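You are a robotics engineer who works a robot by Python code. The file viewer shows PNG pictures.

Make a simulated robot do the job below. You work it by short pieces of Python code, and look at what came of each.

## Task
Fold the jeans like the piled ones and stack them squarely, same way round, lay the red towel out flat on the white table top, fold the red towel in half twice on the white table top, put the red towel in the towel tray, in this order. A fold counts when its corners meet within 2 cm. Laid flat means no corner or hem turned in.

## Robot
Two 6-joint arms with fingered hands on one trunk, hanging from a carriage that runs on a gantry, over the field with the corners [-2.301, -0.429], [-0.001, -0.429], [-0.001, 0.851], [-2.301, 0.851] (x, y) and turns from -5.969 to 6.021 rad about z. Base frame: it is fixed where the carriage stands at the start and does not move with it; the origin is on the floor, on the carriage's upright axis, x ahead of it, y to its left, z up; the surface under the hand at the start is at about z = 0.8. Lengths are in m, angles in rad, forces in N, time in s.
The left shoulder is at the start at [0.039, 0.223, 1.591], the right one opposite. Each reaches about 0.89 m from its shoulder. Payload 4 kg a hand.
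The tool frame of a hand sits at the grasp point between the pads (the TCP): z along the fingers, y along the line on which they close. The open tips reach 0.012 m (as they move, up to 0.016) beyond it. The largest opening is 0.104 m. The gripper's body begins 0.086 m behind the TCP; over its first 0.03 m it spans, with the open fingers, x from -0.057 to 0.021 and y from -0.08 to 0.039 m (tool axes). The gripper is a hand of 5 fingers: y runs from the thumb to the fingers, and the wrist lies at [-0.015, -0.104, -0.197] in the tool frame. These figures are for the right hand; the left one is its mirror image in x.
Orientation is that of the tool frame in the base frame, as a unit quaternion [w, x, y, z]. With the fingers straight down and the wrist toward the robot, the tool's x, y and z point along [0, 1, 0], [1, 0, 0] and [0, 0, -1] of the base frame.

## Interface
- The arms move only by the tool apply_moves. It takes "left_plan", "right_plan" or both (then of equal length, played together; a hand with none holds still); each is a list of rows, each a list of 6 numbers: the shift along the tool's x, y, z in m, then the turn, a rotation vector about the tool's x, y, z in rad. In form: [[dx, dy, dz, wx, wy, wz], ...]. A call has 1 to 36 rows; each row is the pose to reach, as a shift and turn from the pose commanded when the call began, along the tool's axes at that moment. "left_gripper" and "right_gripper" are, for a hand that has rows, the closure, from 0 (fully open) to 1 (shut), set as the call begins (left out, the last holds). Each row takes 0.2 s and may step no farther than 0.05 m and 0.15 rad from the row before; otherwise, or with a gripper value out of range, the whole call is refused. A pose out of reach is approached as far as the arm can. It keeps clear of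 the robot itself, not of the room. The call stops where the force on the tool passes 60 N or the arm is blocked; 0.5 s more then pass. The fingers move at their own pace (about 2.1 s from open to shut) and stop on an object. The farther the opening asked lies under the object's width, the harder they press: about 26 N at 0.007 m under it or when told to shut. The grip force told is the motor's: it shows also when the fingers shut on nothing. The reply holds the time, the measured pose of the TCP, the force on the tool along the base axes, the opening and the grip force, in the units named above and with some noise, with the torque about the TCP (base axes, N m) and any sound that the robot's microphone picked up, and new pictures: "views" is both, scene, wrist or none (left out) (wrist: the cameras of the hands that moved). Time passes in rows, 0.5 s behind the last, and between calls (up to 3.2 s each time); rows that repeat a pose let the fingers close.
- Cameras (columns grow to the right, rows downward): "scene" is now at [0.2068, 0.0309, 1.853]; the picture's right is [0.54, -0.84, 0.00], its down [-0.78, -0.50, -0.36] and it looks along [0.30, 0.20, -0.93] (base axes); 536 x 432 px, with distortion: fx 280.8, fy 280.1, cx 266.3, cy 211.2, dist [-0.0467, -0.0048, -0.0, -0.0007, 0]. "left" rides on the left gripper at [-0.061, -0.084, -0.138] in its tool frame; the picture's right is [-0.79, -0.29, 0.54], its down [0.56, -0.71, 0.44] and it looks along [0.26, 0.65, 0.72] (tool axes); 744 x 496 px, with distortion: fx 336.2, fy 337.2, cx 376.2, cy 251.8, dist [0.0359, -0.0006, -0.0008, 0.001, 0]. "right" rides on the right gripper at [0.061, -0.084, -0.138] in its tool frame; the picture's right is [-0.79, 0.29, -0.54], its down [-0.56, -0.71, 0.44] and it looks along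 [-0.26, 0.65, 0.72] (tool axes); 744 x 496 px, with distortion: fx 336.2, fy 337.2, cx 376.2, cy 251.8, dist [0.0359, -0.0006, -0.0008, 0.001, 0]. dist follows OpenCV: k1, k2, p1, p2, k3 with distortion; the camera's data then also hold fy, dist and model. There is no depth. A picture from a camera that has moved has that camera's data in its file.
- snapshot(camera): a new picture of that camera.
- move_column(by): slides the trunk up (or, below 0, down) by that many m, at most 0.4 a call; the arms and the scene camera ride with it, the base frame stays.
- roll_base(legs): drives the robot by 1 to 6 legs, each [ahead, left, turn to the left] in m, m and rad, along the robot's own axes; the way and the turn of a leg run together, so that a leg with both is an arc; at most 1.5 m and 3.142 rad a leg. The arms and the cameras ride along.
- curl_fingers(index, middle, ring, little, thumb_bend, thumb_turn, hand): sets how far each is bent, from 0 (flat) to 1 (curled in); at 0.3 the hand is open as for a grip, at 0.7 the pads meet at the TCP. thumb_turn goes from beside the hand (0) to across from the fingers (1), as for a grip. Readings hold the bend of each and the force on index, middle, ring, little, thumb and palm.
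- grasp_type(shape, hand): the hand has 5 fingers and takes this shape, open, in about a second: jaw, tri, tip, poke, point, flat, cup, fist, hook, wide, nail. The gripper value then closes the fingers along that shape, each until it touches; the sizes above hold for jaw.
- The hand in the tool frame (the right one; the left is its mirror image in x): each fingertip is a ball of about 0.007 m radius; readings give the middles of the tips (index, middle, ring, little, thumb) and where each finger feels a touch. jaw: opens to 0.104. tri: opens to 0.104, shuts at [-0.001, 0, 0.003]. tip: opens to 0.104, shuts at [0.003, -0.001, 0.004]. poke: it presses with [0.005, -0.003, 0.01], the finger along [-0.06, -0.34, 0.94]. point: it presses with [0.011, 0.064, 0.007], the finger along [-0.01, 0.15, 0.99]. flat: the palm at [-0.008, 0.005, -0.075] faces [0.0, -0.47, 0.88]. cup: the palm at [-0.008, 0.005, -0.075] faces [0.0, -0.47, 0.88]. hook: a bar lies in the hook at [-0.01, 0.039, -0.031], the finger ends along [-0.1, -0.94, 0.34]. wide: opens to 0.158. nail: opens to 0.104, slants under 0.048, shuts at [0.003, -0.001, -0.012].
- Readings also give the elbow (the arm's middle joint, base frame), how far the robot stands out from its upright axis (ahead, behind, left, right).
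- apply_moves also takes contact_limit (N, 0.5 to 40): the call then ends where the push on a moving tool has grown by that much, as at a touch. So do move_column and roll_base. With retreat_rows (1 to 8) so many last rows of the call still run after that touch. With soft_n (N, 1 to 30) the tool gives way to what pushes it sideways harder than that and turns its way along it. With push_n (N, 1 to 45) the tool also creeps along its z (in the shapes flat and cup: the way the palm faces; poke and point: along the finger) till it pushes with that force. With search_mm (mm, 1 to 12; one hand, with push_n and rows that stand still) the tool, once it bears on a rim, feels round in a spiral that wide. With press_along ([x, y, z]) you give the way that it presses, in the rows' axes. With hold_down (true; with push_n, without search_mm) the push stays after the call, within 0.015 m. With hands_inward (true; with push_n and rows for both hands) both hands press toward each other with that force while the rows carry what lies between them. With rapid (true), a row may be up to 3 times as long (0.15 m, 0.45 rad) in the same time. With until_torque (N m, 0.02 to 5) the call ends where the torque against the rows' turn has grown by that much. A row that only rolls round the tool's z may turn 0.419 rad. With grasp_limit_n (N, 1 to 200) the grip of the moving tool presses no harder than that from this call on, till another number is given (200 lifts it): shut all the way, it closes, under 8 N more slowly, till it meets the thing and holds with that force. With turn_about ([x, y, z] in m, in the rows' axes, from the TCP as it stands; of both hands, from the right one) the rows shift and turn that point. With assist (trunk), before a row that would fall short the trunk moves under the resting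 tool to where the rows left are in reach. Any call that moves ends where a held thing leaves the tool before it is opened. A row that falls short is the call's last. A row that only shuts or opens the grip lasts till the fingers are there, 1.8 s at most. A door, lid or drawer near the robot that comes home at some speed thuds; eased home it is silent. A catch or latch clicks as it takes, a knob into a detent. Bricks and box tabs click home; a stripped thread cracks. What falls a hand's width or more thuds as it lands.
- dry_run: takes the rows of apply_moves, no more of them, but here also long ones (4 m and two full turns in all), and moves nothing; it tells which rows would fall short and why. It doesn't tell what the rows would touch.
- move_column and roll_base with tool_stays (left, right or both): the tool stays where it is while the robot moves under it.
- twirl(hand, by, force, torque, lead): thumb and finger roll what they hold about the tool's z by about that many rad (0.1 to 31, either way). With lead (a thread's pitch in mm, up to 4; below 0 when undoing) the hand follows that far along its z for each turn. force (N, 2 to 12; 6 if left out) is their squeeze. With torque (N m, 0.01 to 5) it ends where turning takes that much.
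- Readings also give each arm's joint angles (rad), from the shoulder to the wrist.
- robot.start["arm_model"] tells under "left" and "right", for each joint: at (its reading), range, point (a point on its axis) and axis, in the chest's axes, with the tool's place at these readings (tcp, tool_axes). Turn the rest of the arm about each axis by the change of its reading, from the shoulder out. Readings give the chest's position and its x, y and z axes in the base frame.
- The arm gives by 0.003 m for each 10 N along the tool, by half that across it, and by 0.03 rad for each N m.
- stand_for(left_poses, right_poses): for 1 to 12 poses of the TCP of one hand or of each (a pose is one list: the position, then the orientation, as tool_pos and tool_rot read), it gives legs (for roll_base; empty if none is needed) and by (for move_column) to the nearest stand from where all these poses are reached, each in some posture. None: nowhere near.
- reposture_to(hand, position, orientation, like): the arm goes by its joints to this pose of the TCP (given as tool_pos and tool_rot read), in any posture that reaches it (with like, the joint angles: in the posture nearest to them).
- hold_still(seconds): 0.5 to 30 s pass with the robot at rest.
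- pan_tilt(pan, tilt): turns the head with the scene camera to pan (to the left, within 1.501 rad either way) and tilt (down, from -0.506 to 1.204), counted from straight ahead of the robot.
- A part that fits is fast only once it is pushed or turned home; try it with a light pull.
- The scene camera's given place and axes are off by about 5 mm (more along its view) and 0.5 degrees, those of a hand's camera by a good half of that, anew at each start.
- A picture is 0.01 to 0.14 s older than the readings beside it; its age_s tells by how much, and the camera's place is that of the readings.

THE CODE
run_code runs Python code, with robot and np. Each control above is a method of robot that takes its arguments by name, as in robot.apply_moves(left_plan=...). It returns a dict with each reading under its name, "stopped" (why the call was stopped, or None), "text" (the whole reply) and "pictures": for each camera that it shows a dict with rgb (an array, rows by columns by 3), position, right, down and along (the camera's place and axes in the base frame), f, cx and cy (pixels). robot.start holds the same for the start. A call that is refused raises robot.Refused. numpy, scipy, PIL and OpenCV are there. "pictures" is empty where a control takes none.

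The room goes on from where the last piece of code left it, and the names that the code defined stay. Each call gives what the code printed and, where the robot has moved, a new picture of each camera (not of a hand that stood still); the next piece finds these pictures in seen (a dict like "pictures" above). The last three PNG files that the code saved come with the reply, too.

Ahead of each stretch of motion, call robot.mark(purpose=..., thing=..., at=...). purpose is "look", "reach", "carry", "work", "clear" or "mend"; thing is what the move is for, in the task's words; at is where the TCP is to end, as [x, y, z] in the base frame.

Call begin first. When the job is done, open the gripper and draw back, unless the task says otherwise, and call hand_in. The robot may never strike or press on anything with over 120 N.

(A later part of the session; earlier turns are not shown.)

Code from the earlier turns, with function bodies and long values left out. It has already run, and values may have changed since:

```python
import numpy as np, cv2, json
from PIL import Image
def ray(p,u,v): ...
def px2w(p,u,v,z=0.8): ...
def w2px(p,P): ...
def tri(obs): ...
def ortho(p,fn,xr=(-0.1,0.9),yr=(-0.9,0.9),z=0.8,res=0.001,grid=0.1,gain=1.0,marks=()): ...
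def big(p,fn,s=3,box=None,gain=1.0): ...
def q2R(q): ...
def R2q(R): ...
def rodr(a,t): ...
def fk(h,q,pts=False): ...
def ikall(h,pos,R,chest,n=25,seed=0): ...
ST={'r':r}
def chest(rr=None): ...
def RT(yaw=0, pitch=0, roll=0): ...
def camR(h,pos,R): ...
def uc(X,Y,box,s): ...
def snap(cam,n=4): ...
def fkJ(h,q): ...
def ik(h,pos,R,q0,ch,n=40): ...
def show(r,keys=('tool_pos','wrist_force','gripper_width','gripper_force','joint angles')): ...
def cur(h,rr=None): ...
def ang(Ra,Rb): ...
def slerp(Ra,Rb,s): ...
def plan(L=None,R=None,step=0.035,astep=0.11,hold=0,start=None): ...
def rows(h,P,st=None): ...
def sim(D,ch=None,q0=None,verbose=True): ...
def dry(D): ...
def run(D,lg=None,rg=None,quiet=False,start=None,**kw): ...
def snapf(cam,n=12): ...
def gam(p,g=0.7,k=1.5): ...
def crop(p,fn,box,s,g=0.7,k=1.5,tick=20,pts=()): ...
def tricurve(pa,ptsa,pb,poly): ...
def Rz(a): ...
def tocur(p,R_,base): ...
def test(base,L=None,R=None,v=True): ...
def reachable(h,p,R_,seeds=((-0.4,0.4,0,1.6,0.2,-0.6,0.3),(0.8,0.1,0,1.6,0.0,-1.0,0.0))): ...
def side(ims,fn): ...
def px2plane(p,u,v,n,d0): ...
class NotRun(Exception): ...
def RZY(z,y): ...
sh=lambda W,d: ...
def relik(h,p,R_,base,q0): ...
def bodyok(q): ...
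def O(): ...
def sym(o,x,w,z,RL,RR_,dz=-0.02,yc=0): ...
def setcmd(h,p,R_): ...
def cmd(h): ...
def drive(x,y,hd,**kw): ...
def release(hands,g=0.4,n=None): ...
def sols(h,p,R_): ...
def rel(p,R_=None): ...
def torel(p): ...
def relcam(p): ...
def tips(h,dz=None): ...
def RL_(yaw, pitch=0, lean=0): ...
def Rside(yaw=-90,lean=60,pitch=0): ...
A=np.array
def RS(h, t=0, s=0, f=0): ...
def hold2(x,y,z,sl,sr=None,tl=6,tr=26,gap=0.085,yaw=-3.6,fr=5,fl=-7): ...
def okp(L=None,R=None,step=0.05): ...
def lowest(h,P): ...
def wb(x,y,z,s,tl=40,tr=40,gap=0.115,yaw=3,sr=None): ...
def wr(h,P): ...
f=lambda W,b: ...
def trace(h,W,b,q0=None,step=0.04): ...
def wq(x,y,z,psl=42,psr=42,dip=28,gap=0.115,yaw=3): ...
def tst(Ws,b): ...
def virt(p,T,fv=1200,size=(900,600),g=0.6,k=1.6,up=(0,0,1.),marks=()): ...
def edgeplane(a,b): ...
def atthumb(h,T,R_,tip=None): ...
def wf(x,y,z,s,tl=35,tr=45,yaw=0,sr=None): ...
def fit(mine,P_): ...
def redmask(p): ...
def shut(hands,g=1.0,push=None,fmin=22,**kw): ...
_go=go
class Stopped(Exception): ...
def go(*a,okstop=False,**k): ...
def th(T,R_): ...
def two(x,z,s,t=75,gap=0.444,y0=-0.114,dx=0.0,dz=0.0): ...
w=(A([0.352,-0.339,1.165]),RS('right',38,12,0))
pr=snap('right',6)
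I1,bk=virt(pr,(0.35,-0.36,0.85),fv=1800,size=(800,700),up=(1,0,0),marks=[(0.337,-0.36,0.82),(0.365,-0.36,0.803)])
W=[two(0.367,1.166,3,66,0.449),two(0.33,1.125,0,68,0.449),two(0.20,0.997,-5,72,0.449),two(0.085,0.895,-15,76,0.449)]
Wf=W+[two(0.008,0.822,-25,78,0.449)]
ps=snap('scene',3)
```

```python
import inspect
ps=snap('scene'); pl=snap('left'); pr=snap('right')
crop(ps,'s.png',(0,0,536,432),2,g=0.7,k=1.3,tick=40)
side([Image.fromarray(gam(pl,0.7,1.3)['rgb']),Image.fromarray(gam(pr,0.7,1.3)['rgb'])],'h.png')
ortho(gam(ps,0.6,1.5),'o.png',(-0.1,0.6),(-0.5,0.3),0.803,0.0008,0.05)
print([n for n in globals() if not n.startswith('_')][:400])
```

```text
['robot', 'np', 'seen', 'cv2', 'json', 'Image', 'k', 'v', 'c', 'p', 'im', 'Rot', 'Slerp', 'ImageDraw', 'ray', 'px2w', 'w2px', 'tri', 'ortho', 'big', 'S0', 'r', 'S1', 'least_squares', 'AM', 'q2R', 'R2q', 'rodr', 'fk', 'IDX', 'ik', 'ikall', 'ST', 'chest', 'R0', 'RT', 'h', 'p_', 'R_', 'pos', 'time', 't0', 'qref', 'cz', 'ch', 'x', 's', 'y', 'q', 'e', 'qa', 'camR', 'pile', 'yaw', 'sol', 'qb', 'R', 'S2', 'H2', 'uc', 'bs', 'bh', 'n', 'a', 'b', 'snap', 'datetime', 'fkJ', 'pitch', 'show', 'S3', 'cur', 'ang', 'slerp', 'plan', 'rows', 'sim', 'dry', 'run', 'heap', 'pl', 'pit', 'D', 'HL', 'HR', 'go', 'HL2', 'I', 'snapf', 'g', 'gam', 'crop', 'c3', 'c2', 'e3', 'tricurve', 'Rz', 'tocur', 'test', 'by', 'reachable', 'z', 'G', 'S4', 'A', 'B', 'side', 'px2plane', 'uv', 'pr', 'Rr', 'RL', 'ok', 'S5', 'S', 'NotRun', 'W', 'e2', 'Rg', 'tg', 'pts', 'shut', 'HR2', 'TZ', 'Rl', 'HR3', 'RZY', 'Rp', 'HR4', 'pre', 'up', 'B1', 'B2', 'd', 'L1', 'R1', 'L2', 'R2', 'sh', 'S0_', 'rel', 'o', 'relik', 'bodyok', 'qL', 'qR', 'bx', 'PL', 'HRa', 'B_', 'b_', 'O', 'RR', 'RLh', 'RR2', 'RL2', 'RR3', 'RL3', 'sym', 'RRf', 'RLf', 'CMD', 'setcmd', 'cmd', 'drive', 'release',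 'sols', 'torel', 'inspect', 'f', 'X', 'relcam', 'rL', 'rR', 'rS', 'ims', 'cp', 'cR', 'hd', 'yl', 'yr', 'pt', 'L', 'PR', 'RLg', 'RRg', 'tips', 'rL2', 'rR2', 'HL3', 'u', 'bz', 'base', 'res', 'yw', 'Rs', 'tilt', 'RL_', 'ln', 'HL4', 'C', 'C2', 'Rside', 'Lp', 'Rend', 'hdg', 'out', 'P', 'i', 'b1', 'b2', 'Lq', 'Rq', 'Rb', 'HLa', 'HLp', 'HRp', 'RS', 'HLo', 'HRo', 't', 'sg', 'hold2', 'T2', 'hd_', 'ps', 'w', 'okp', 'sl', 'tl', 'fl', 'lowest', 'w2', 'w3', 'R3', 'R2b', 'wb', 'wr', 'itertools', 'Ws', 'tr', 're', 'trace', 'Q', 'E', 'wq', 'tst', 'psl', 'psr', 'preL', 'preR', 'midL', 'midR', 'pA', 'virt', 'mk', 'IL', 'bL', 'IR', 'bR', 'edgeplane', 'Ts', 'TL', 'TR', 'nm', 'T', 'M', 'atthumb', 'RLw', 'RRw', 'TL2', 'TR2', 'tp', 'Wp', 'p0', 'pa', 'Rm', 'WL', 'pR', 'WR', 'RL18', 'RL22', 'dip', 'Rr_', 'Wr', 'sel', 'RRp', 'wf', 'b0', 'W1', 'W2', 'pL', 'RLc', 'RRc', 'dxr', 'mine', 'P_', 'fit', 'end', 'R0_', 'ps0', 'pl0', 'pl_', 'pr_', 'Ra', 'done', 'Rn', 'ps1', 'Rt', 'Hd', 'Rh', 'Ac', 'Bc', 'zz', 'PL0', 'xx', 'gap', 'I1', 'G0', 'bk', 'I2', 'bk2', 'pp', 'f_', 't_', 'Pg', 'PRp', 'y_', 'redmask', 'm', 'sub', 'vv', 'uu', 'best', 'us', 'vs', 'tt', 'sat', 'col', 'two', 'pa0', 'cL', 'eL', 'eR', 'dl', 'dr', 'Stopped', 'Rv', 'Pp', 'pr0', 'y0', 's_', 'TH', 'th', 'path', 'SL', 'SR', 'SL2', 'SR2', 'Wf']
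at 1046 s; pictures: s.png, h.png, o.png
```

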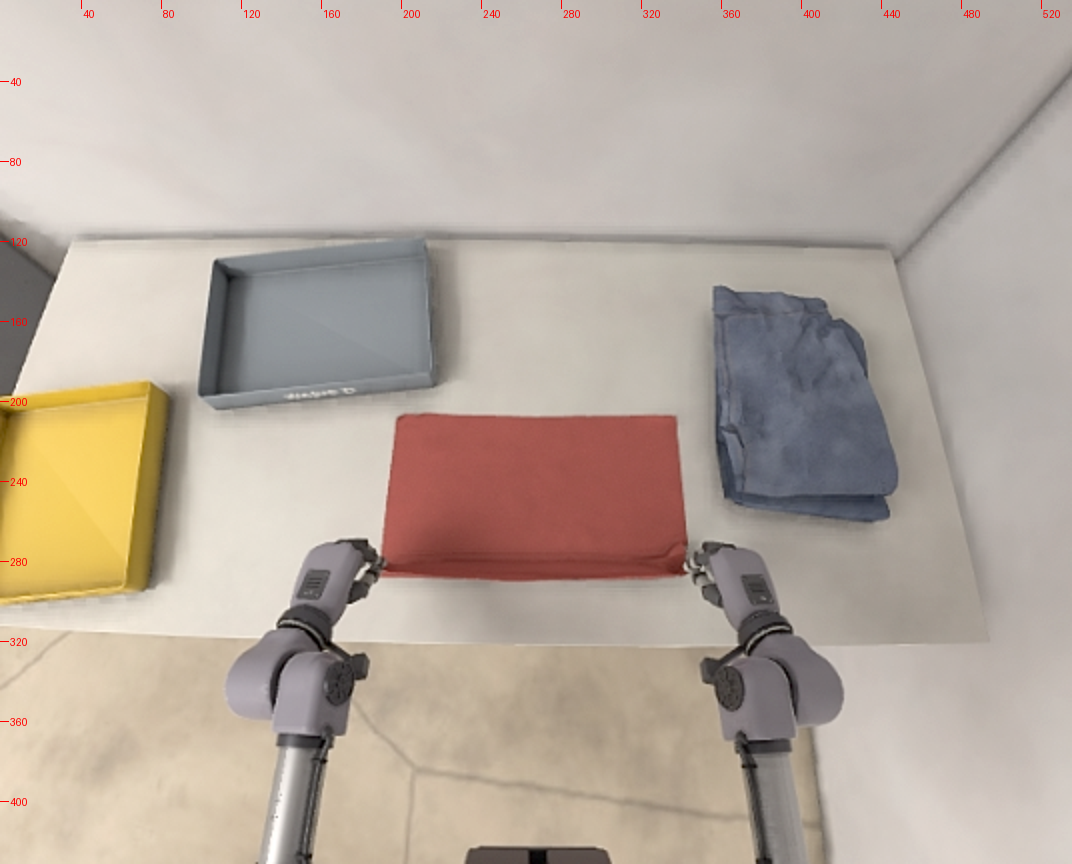

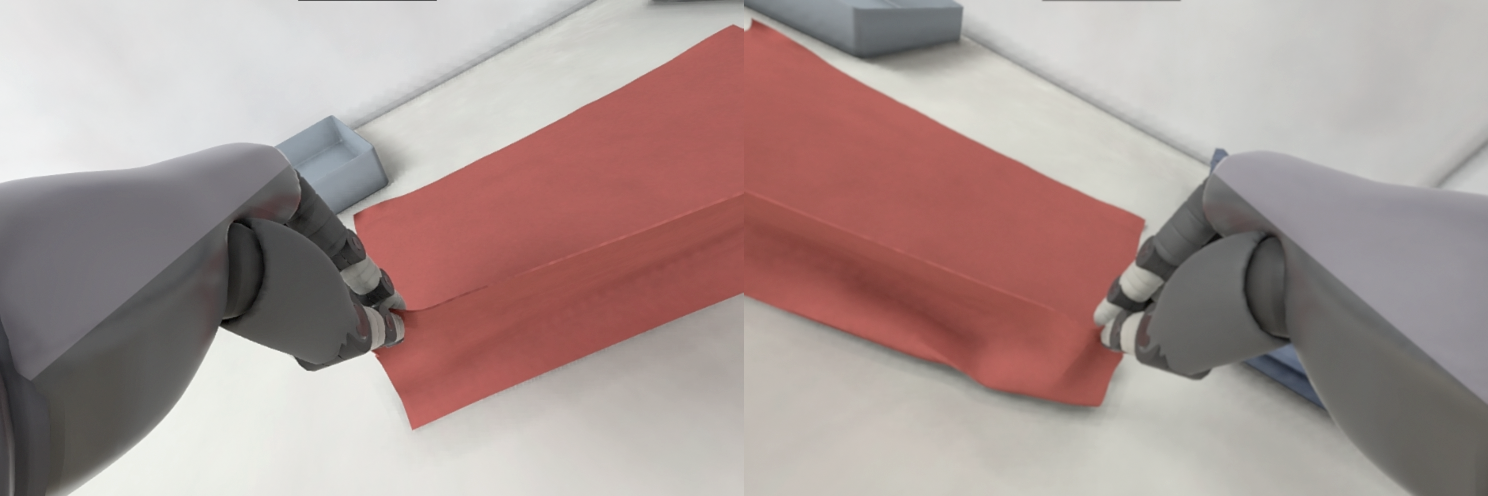

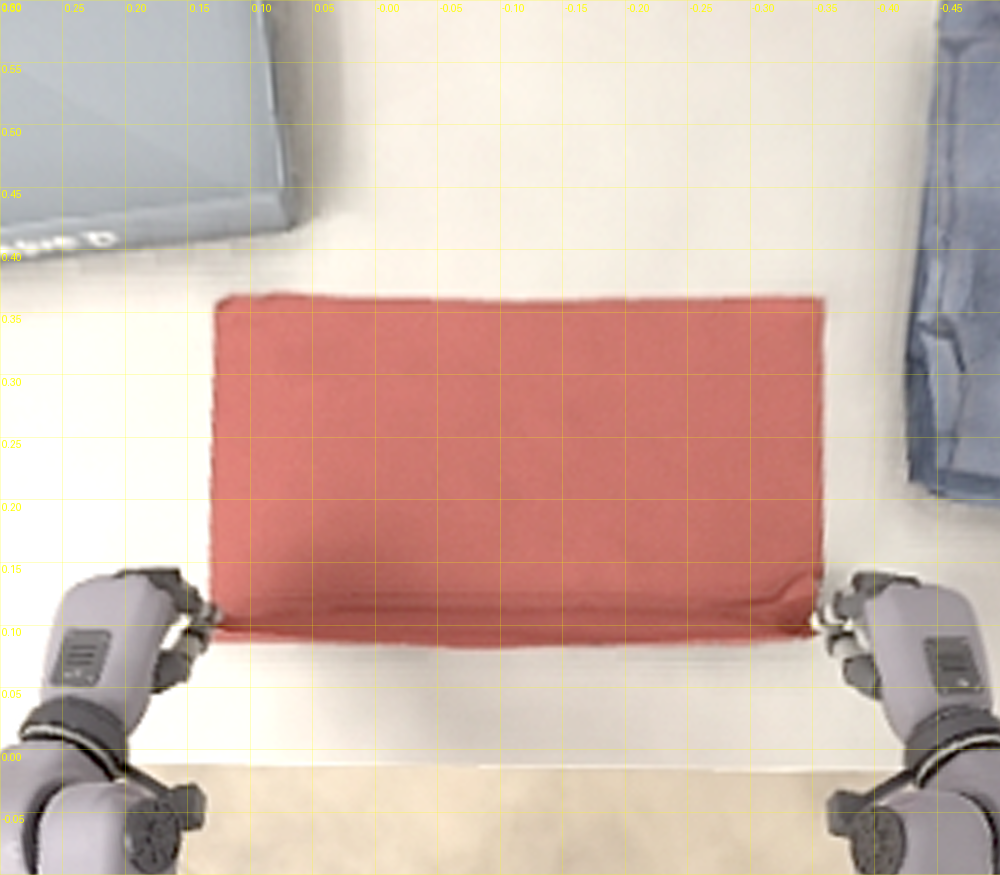

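```python
pl=snap('left',8); pr=snap('right',8)
a=crop(pl,None,(330,170,450,250),6,g=0.8,k=1.3)
b=crop(pr,None,(0,0,120,80),6,g=0.8,k=1.3)
c=crop(pr,None,(330,180,450,260),6,g=0.8,k=1.3)
d=crop(pl,None,(624,0,744,80),6,g=0.8,k=1.3)
side([a,b],'a.png'); side([c,d],'b.png')
side([ortho(gam(pl,0.8,1.3),None,(0.0,0.45),(-0.42,0.2),0.803,0.0008,0.05),ortho(gam(pr,0.8,1.3),None,(0.0,0.45),(-0.42,0.2),0.803,0.0008,0.05)],'c.png')
```

```text
at 1046 s; pictures: a.png, b.png, c.png
```

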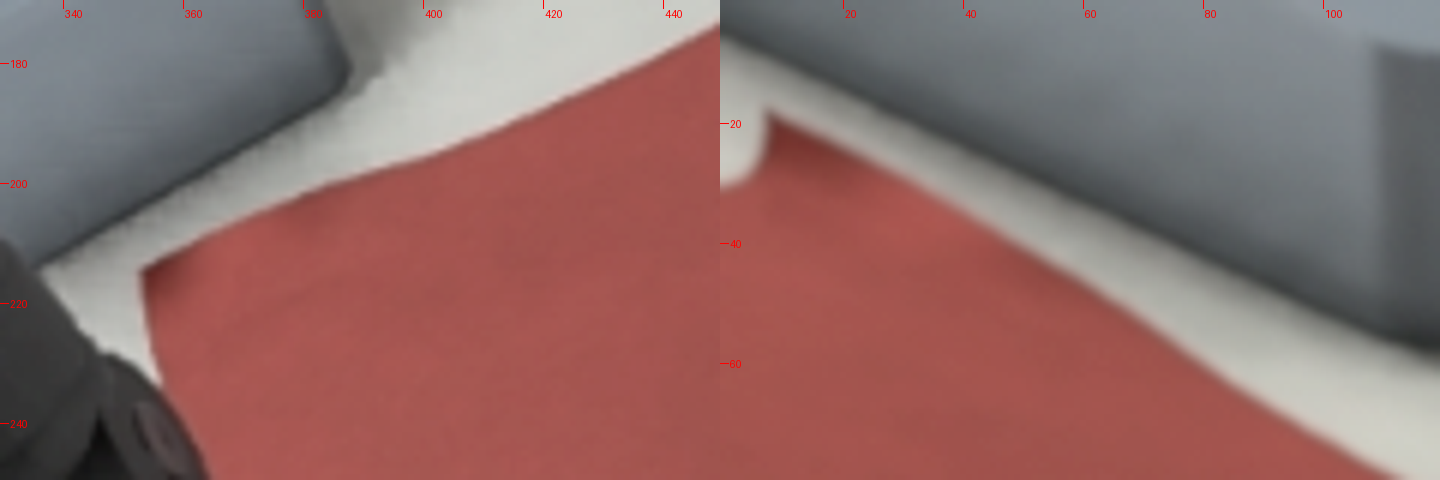

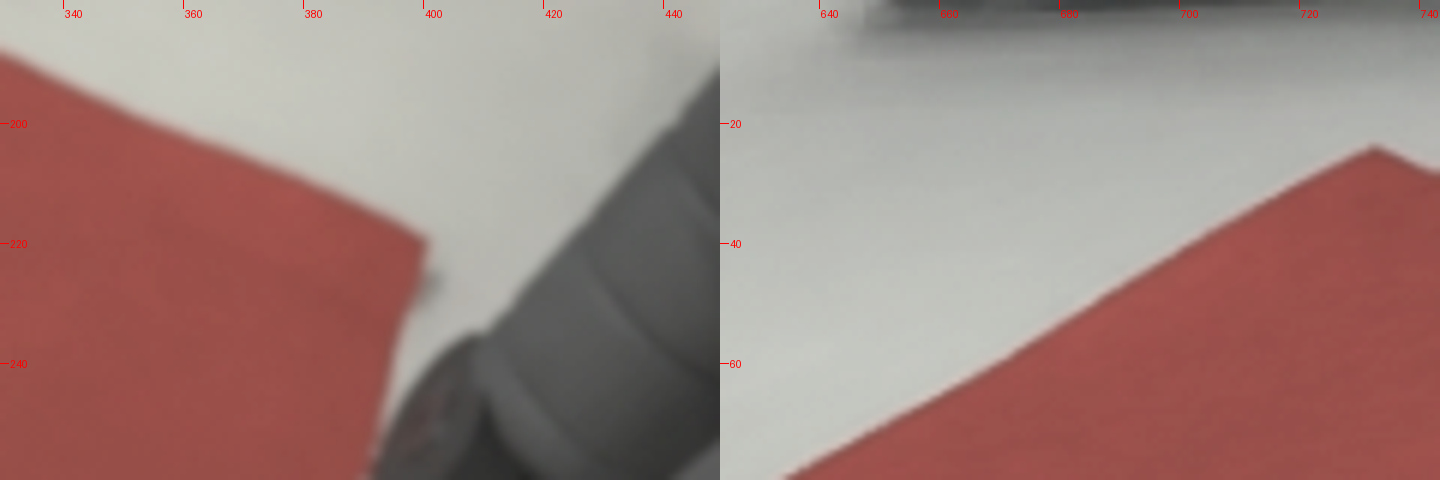

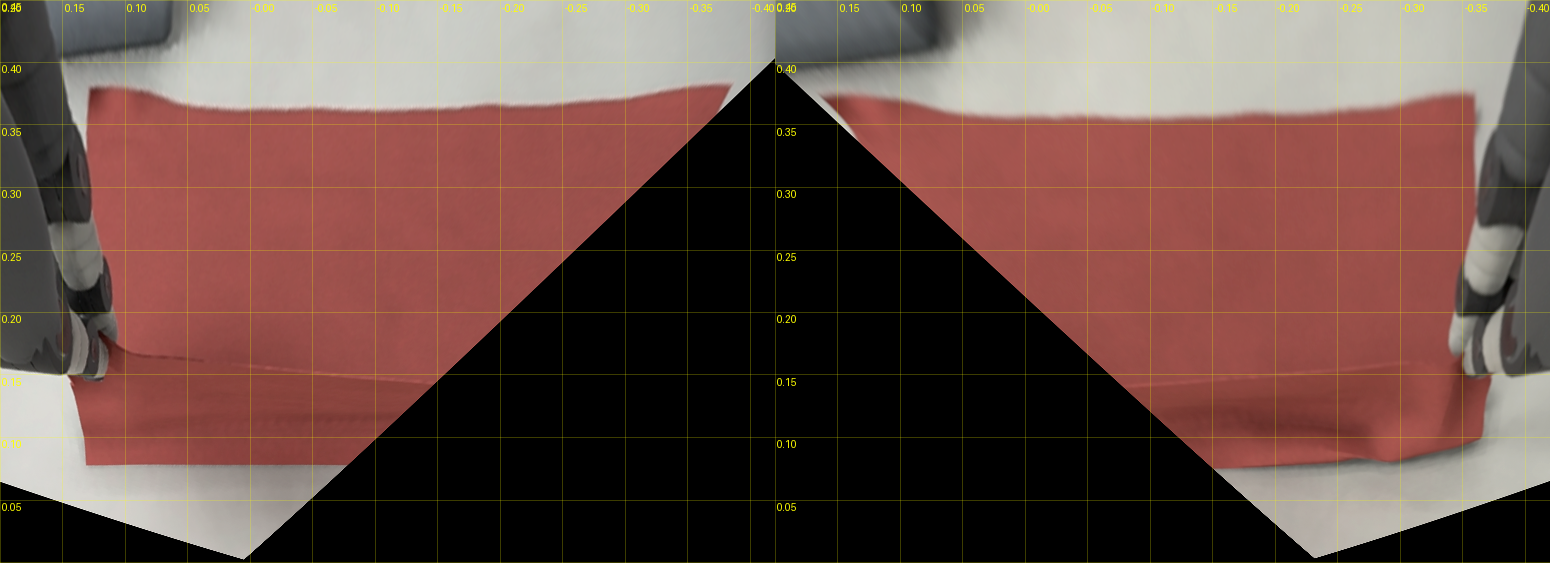

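```python
print(tri([(pl,353,214.3),(pr,7,17.5)]))
print(tri([(pr,401,219.5),(pl,732.5,23.5)]))
a=crop(ps,None,(180,195,230,235),14,g=0.7,k=1.3,tick=10)
b=crop(ps,None,(305,195,355,235),14,g=0.7,k=1.3,tick=10)
side([a,b],'a.png')
print(px2w(pl,413,429,0.803), px2w(pr,356,405,0.803))
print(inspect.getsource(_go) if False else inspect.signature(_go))
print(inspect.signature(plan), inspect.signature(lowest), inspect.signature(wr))
for s in (-25,-20,-15,-10,-5):
    for t in (72,76,80):
        L,R=two(0.0,0.822,s,t,gap=0.453)
        print(s,t,okp([L],[R])[:60])
```

```text
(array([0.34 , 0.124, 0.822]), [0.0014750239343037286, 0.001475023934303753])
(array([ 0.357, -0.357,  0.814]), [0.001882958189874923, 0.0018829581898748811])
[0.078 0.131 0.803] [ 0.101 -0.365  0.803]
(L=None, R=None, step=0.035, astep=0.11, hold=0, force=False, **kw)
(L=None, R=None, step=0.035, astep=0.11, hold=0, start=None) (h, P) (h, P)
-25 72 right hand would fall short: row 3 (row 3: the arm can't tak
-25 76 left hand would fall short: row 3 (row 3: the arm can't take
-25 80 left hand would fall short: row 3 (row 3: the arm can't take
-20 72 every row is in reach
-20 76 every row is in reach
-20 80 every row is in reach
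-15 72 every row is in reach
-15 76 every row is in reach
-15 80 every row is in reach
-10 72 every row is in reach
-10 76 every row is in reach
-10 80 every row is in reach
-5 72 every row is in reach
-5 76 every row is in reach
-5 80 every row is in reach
at 1046 s; pictures: scene, a.png
```

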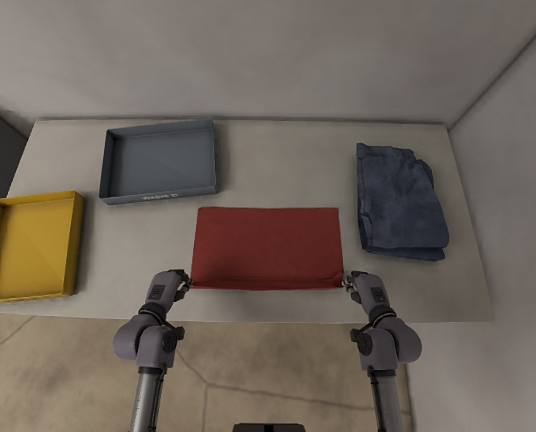

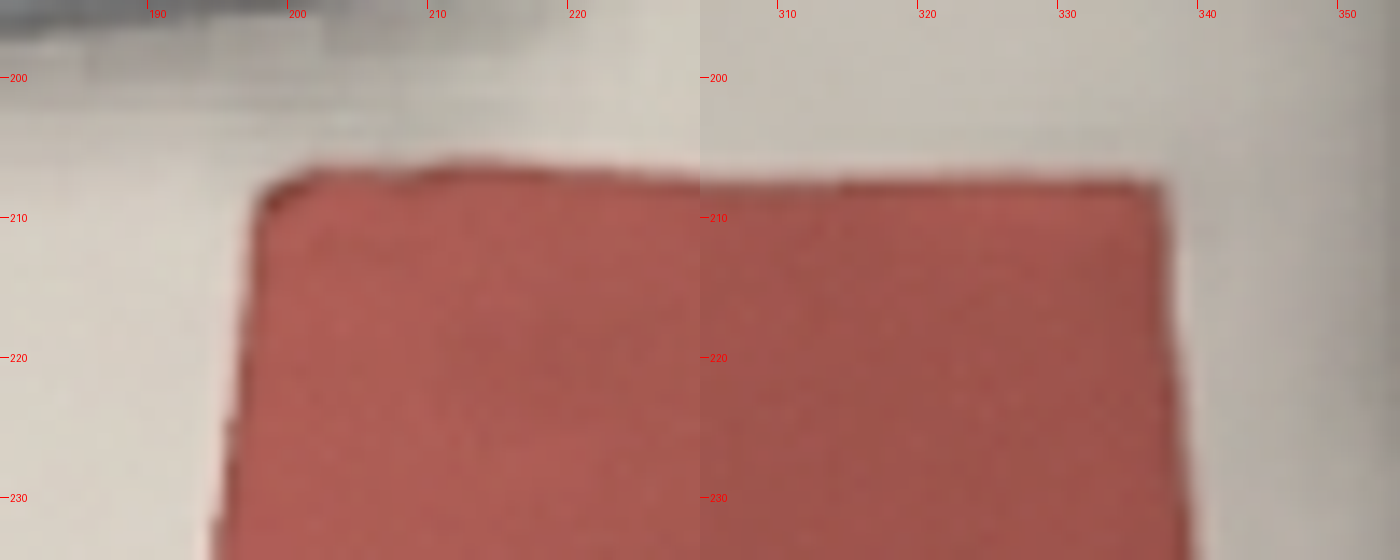

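```python
path=[(0.055,0.893,-15),(0.025,0.877,-15),(0.002,0.853,-15),(-0.010,0.834,-15),(-0.013,0.822,-15)]
L=[two(x,z,s,76,gap=0.453)[0] for x,z,s in path]; R=[two(x,z,s,76,gap=0.453)[1] for x,z,s in path]
print(okp(L,R)); print(lowest('left',L[-1]),lowest('right',R[-1]))
robot.mark(purpose='work',thing='red towel (lay out flat)',at=[-0.013,0.112,0.822])
r=go(L,R,step=0.02,hold=1); show(r)
ps=snap('scene'); pl=snap('left'); pr=snap('right')
side([Image.fromarray(gam(pl,0.7,1.3)['rgb']),Image.fromarray(gam(pr,0.7,1.3)['rgb'])],'h.png')
ortho(gam(ps,0.6,1.5),'o.png',(-0.1,0.6),(-0.5,0.3),0.803,0.0008,0.05)
```

```text
every row is in reach
[0.812 0.809 0.809 0.816 0.842 0.838 0.843 0.875 0.9  ] [0.812 0.809 0.809 0.816 0.842 0.838 0.843 0.875 0.9  ]
t 1047.5 stopped None base [-0.2183, -0.114, 0.005] chest z 1.448
  left [[-0.0125, 0.1141, 0.8231], [0.4, 0.2, -0.4], 0.0, 15.1, [-0.787, 0.072, 0.0, 1.887, 0.853, -0.25, -0.614]]
  right [[-0.0117, -0.3421, 0.8242], [0.3, 0.7, 1.6], 0.0, 15.0, [-0.791, 0.089, 0.0, 1.885, 0.862, -0.232, -0.613]]
  > left joints allow a turn about the tool's z of: [2.793, -0.175]
  > right joints allow a turn about the tool's z of: [0.175, -2.793]
  > stops so far: 1, the hardest at 94 N
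t 1047.5 stopped None base [-0.2183, -0.114, 0.005] chest z 1.448
  left [[-0.0125, 0.1141, 0.8231], [0.4, 0.2, -0.4], 0.0, 15.1, [-0.787, 0.072, 0.0, 1.887, 0.853, -0.25, -0.614]]
  right [[-0.0117, -0.3421, 0.8242], [0.3, 0.7, 1.6], 0.0, 15.0, [-0.791, 0.089, 0.0, 1.885, 0.862, -0.232, -0.613]]
  > left joints allow a turn about the tool's z of: [2.793, -0.175]
  > right joints allow a turn about the tool's z of: [0.175, -2.793]
  > stops so far: 1, the hardest at 94 N
at 1047 s; pictures: scene, right, left, h.png, o.png
```

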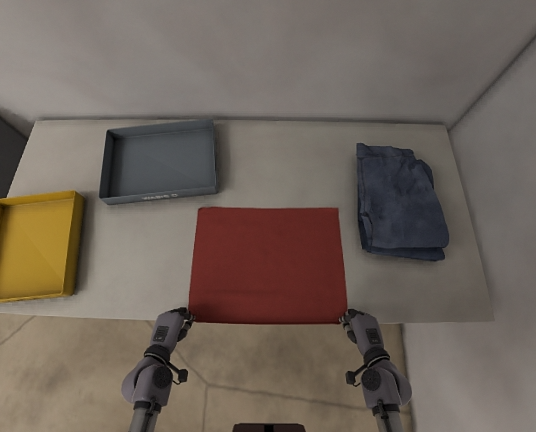

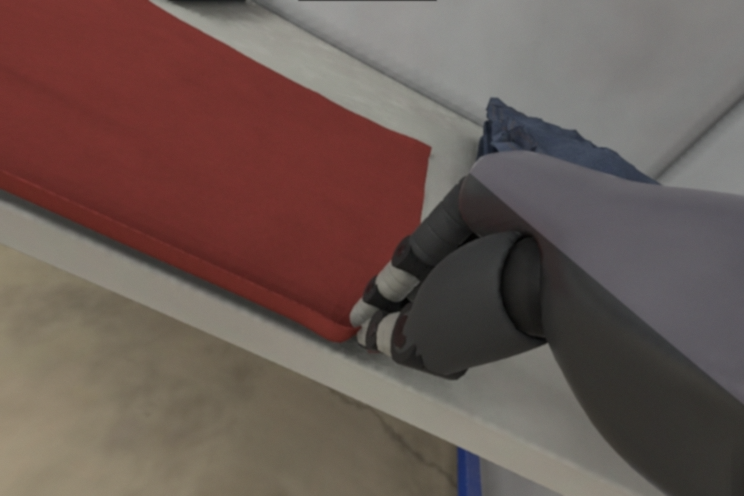

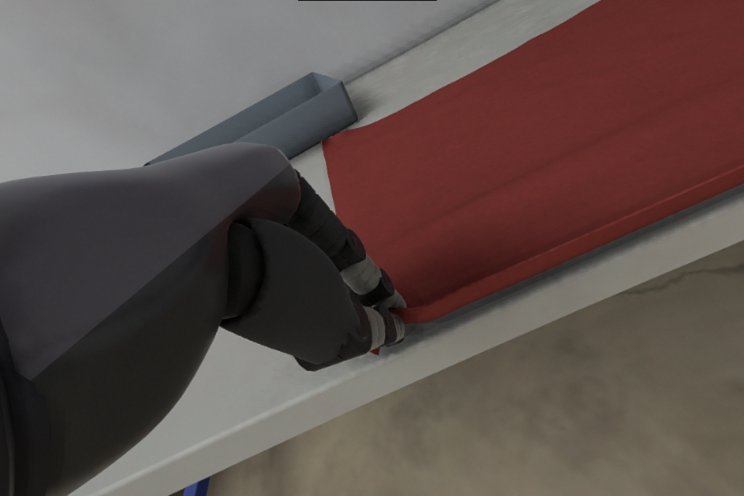

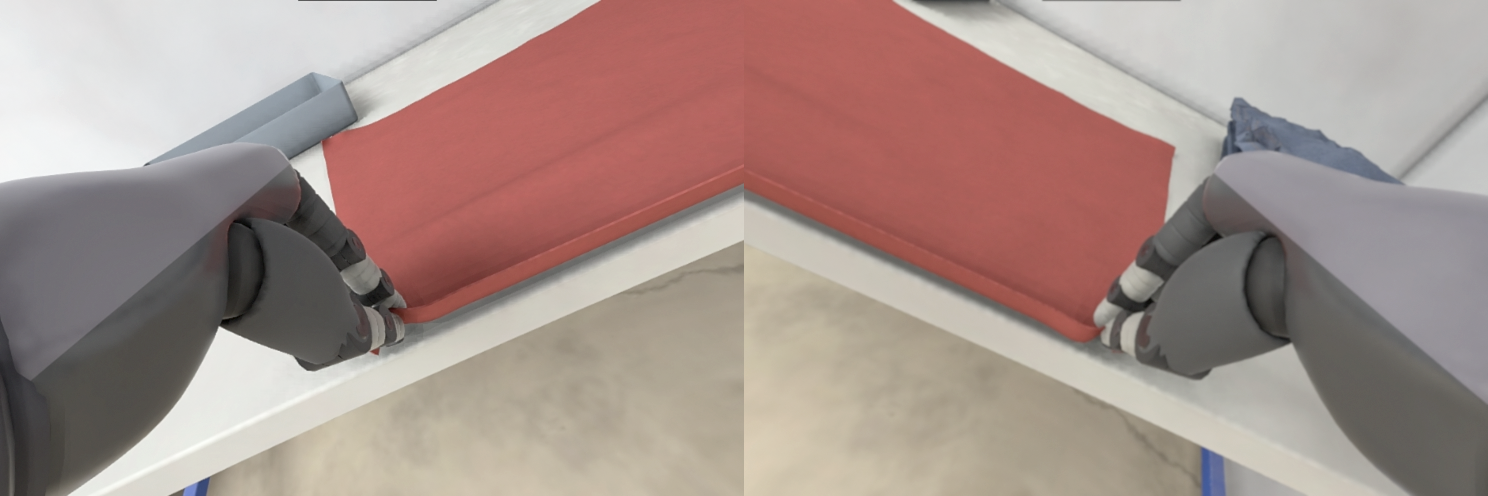

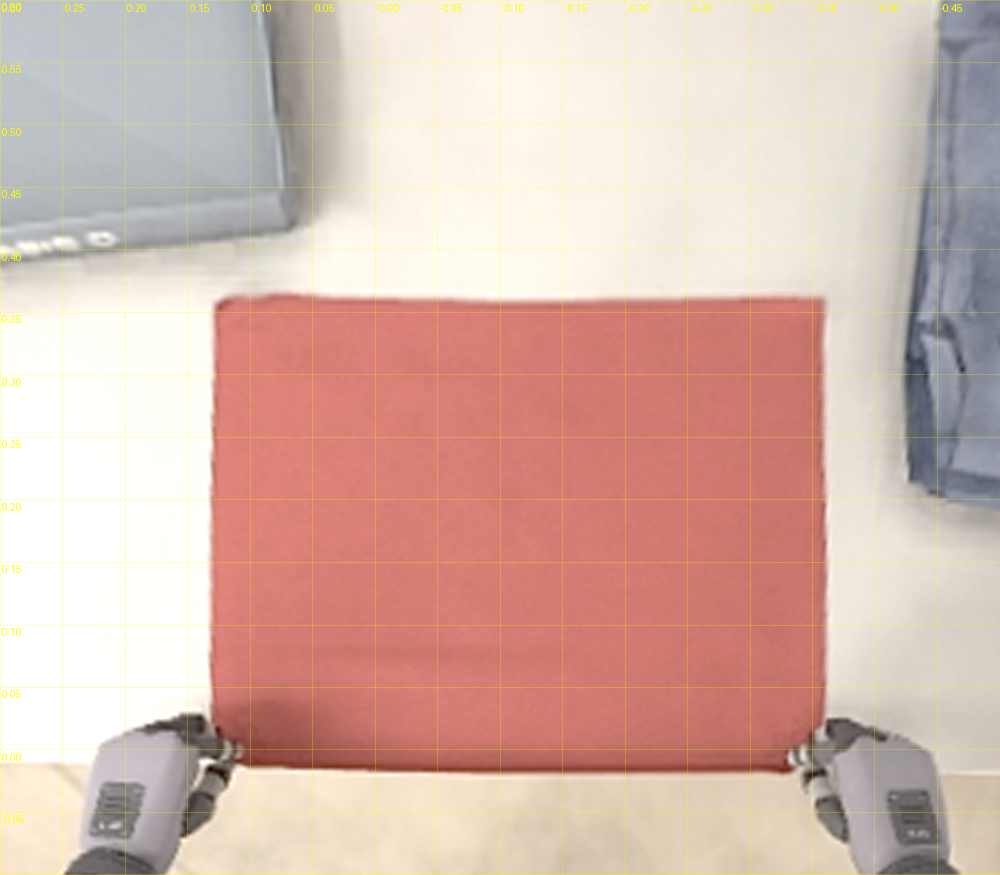

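```python
pl=snap('left',8); pr=snap('right',8)
a=crop(pl,None,(340,260,480,380),5,g=0.6,k=1.5,pts=tips('left'))
b=crop(pr,None,(280,260,420,380),5,g=0.6,k=1.5,pts=tips('right'))
side([a,b],'a.png')
a=crop(ps,None,(170,290,220,335),14,g=0.7,k=1.3,tick=10)
b=crop(ps,None,(320,290,370,335),14,g=0.7,k=1.3,tick=10)
side([a,b],'b.png')
print(np.round(tips('left'),3)); print(np.round(tips('right'),3))
```

```text
[[-0.011  0.107  0.821]
 [-0.009  0.123  0.816]
 [-0.011  0.139  0.816]
 [-0.011  0.159  0.826]
 [-0.019  0.113  0.819]]
[[-0.011 -0.337  0.823]
 [-0.007 -0.35   0.818]
 [-0.011 -0.367  0.818]
 [-0.011 -0.387  0.826]
 [-0.016 -0.343  0.819]]
at 1047 s; pictures: a.png, b.png
```

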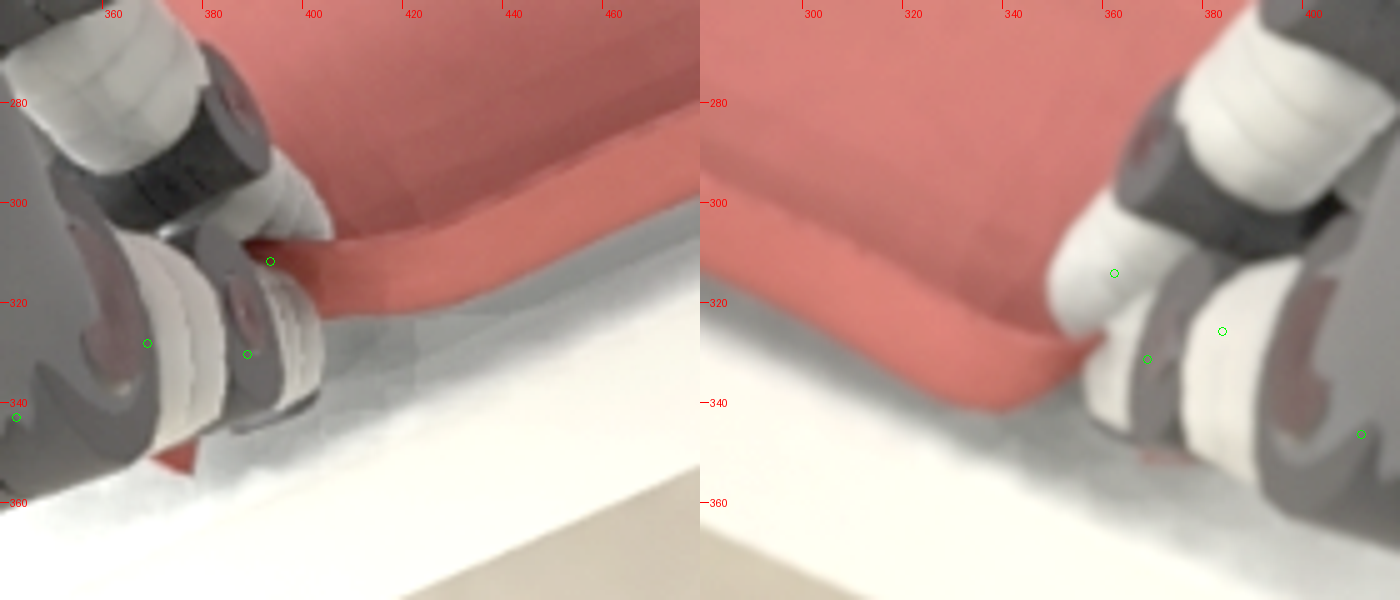

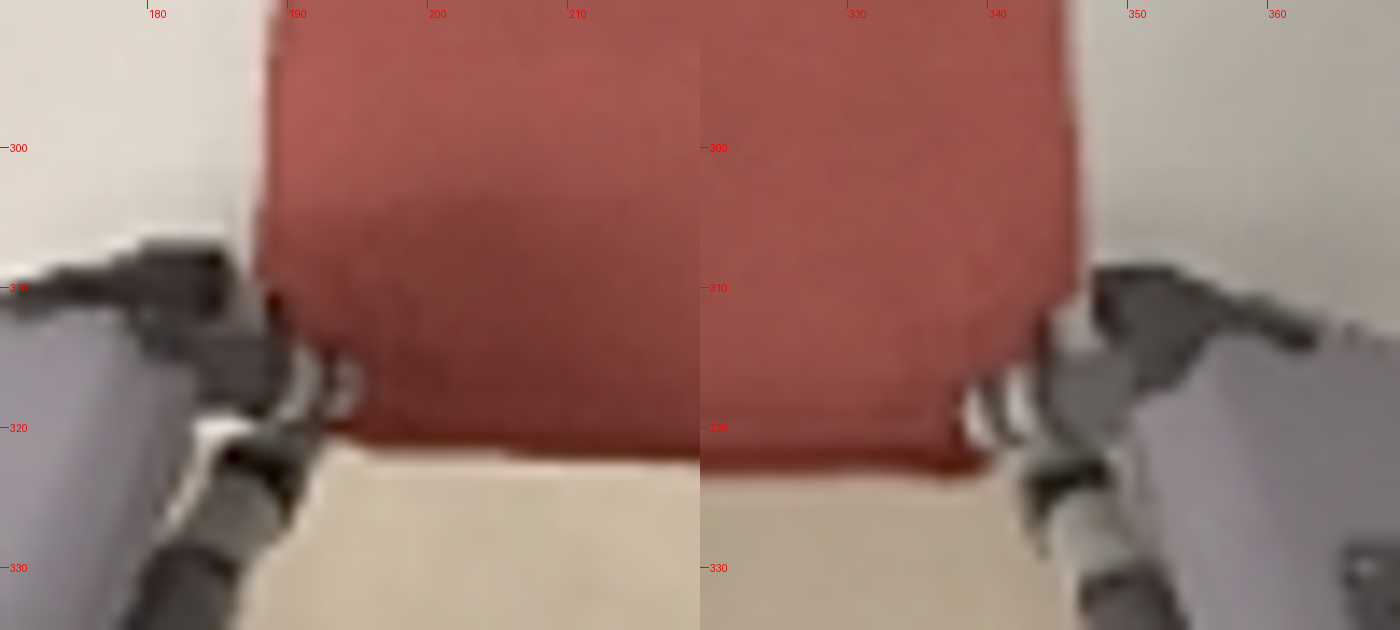

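```python
robot.mark(purpose='clear',thing='red towel',at=[0.03,0.12,0.93])
path=[(-0.016,0.822,-15),(-0.018,0.822,-15),(-0.018,0.822,-15),(-0.018,0.822,-15),(-0.018,0.824,-15)]
L=[two(x,z,s,76,gap=0.453)[0] for x,z,s in path]; R=[two(x,z,s,76,gap=0.453)[1] for x,z,s in path]
print(okp(L,R))
r=go(L,R,step=0.02,lg=0.5,rg=0.5)
path=[(-0.018,0.86,-15),(0.0,0.90,-12),(0.03,0.93,-10)]
L=[two(x,z,s,76,gap=0.47)[0] for x,z,s in path]; R=[two(x,z,s,76,gap=0.47)[1] for x,z,s in path]
r=go(L,R,step=0.03)
ps=snap('scene'); pl=snap('left'); pr=snap('right')
side([Image.fromarray(gam(pl,0.7,1.3)['rgb']),Image.fromarray(gam(pr,0.7,1.3)['rgb'])],'h.png')
ortho(gam(ps,0.6,1.5),'o.png',(-0.1,0.6),(-0.5,0.3),0.803,0.0008,0.05)
```

```text
every row is in reach
t 1048.1 stopped None base [-0.2183, -0.114, 0.005] chest z 1.4479
  left [[-0.0183, 0.1132, 0.826], [0.3, -1.0, -0.2], 0.0205, 0.1, [-0.803, 0.073, 0.0, 1.901, 0.859, -0.246, -0.618]]
  right [[-0.0167, -0.3414, 0.8248], [-0.2, -1.7, 1.3], 0.0211, 0.1, [-0.806, 0.091, 0.0, 1.895, 0.869, -0.23, -0.62]]
  > left joints allow a turn about the tool's z of: [2.793, -0.175]
  > right joints allow a turn about the tool's z of: [0.175, -2.793]
  > stops so far: 1, the hardest at 94 N
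t 1049.6 stopped None base [-0.2183, -0.1141, 0.005] chest z 1.4479
  left [[0.0295, 0.1231, 0.9316], [-0.8, -0.6, -0.3], 0.0526, 0.0, [-0.798, 0.079, 0.0, 2.234, 0.342, -0.613, -0.054]]
  right [[0.0305, -0.3508, 0.93], [-0.2, -0.1, 0.1], 0.0516, 0.2, [-0.805, 0.094, 0.0, 2.232, 0.323, -0.604, -0.026]]
  > left joints allow a turn about the tool's z of: [2.443, -0.349]
  > right joints allow a turn about the tool's z of: [0.349, -2.443]
  > stops so far: 1, the hardest at 94 N
at 1050 s; pictures: scene, right, left, h.png, o.png
```

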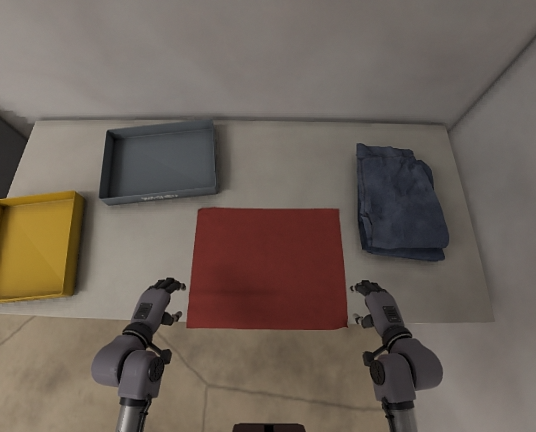

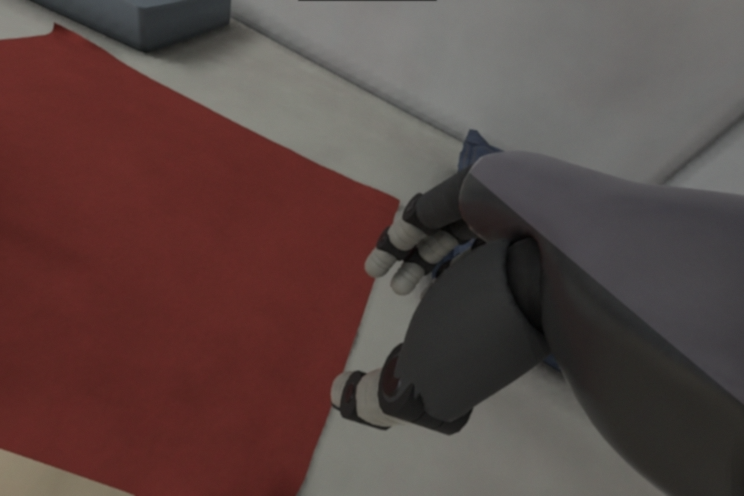

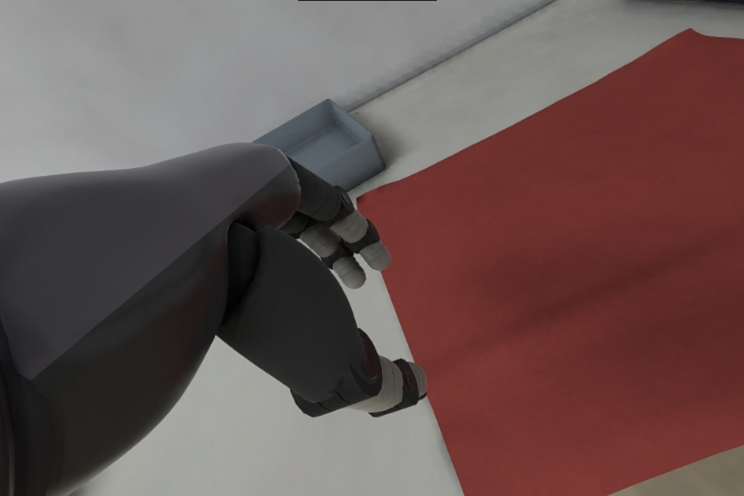

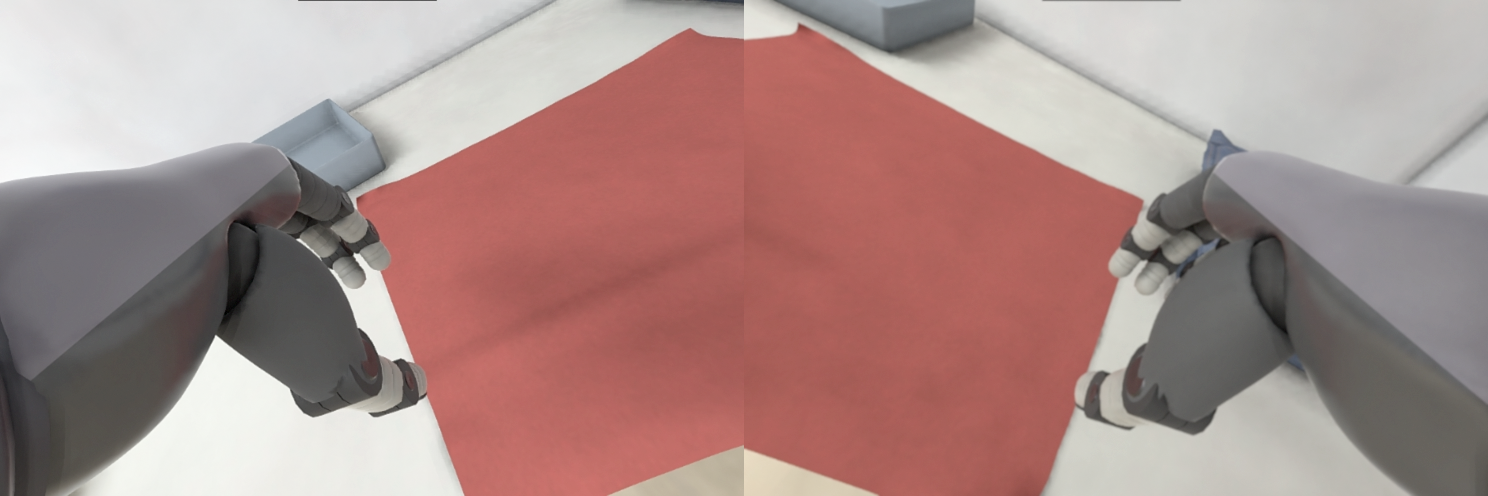

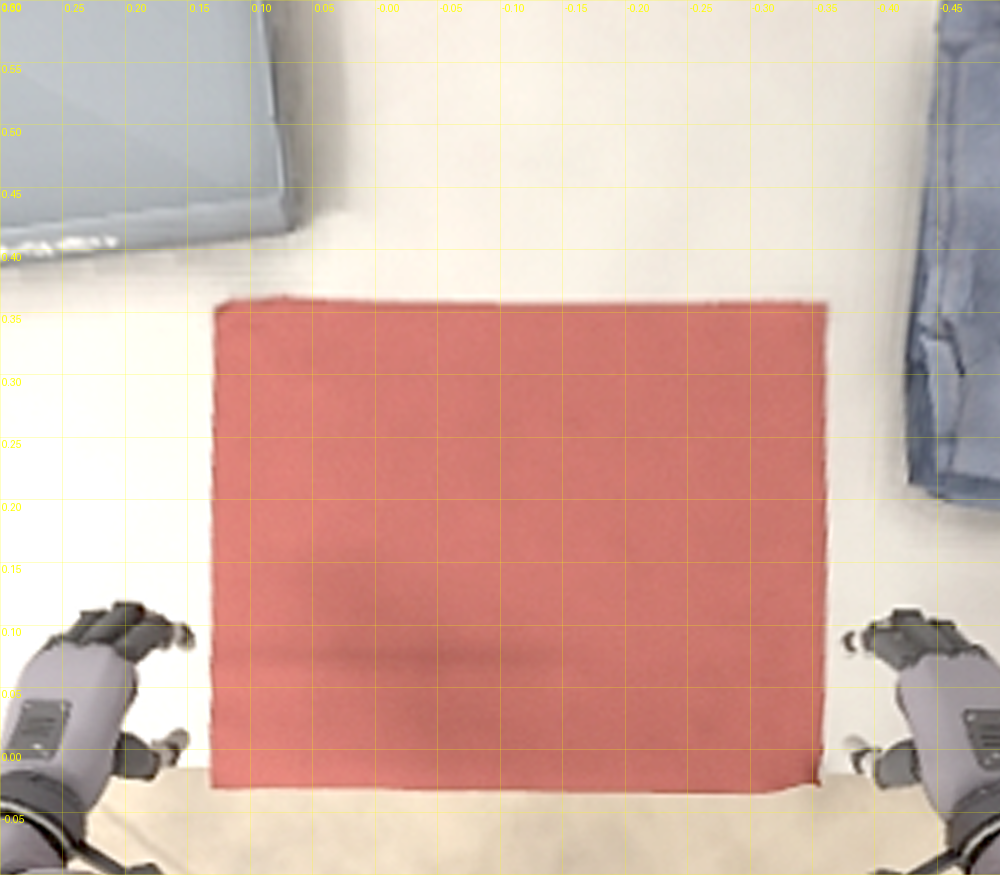

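```python
ps=snap('scene',8); pl=snap('left',6); pr=snap('right',6)
a=crop(ps,None,(175,305,215,340),16,g=0.7,k=1.3,tick=10)
b=crop(ps,None,(320,305,360,340),16,g=0.7,k=1.3,tick=10)
side([a,b],'b.png')
a=crop(pl,None,(335,160,435,230),7,g=0.7,k=1.3)
b=crop(pr,None,(20,0,120,70),7,g=0.7,k=1.3)
side([a,b],'a.png')
```

```text
at 1050 s; pictures: b.png, a.png
```

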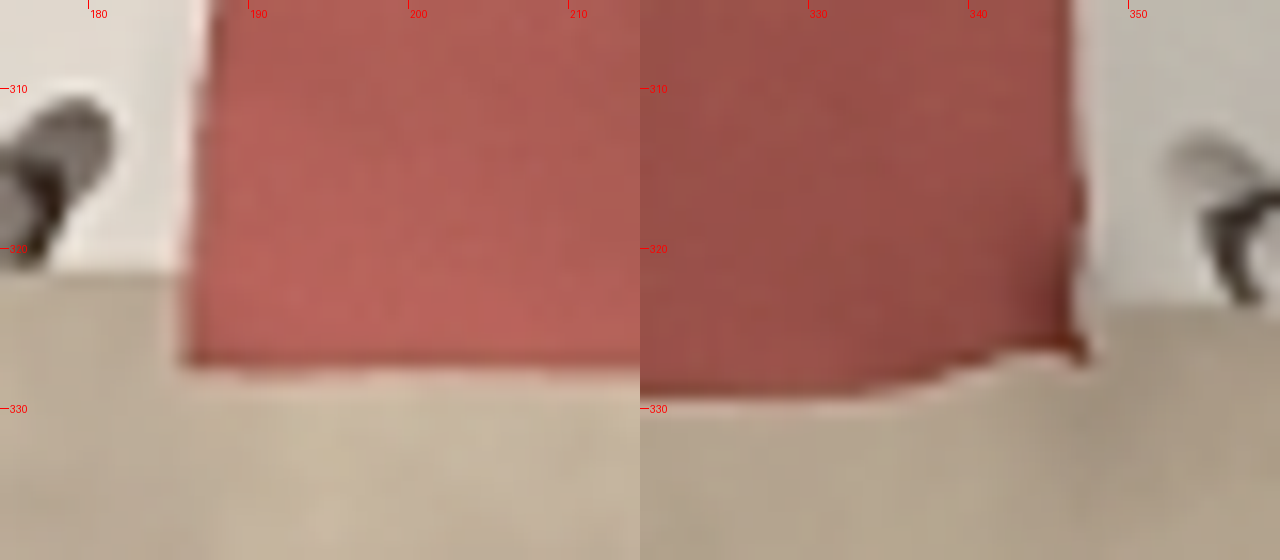

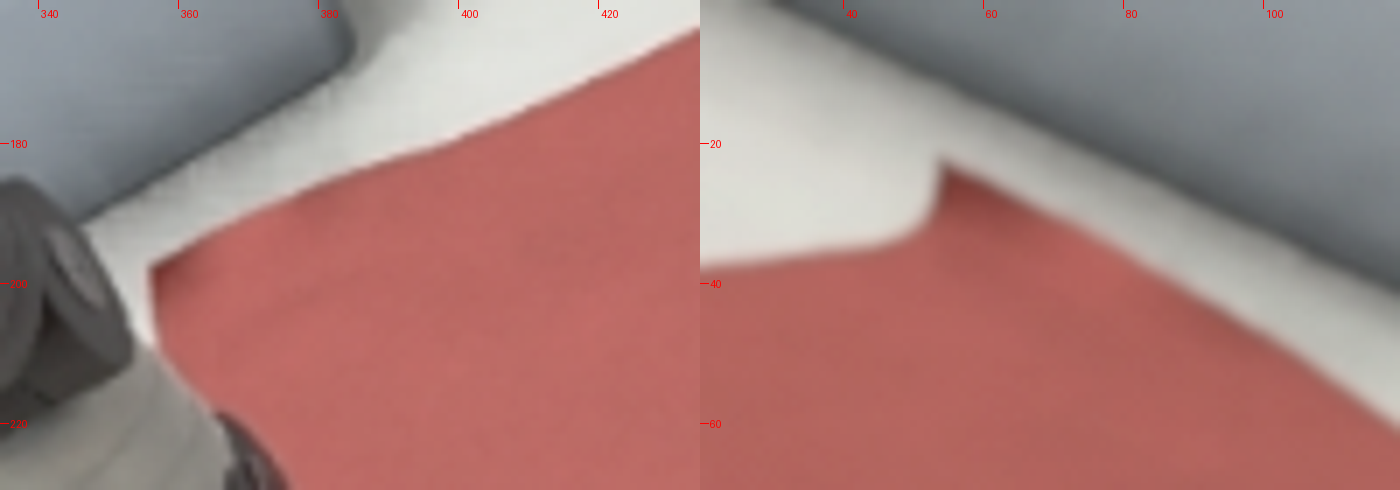

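```python
print(tri([(pl,355.7,197.5),(pr,53.7,21.8)])[0], tri([(pl,690,28.5),(pr,399,200)])[0])
print('tray foot',px2w(pl,384,168,0.801),px2w(pl,347,190,0.801),px2w(pr,145,50,0.801))
print(ST['r']['left_fingertips'])
def both(x,z,yl,yr,R_=None,RL=None,RR=None):
    return (A([x,yl,z]),RT(0,0) if RL is None else RL),(A([x,yr,z]),RT(0,0) if RR is None else RR)
Wp=[both(0.15,0.89,0.112,-0.337),both(0.235,0.835,0.110,-0.337),both(0.262,0.821,0.110,-0.337),both(0.308,0.819,0.112,-0.339)]
L=[w[0] for w in Wp]; R=[w[1] for w in Wp]
print(okp(L,R)); print(lowest('left',L[-1]))
print(np.round([L[-1][0]+L[-1][1]@A(t) for t in ST['r']['left_fingertips']],3))
```

```text
[0.338 0.125 0.823] [ 0.353 -0.36   0.814]
tray foot [0.421 0.067 0.801] [0.411 0.137 0.801] [0.425 0.079 0.801]
[[-0.0088, 0.0332, 0.0047], [0.0111, 0.0327, 0.0034], [0.029, 0.0329, 0.0], [0.0502, 0.034, -0.0123], [-0.0001, -0.0355, 0.0027]]
every row is in reach
[0.806 0.806 0.81  0.822 0.83  0.835 0.845 0.88  0.91 ]
[[0.341 0.103 0.814]
 [0.341 0.123 0.816]
 [0.341 0.141 0.819]
 [0.342 0.162 0.831]
 [0.272 0.112 0.816]]
at 1050 s; pictures: scene
```

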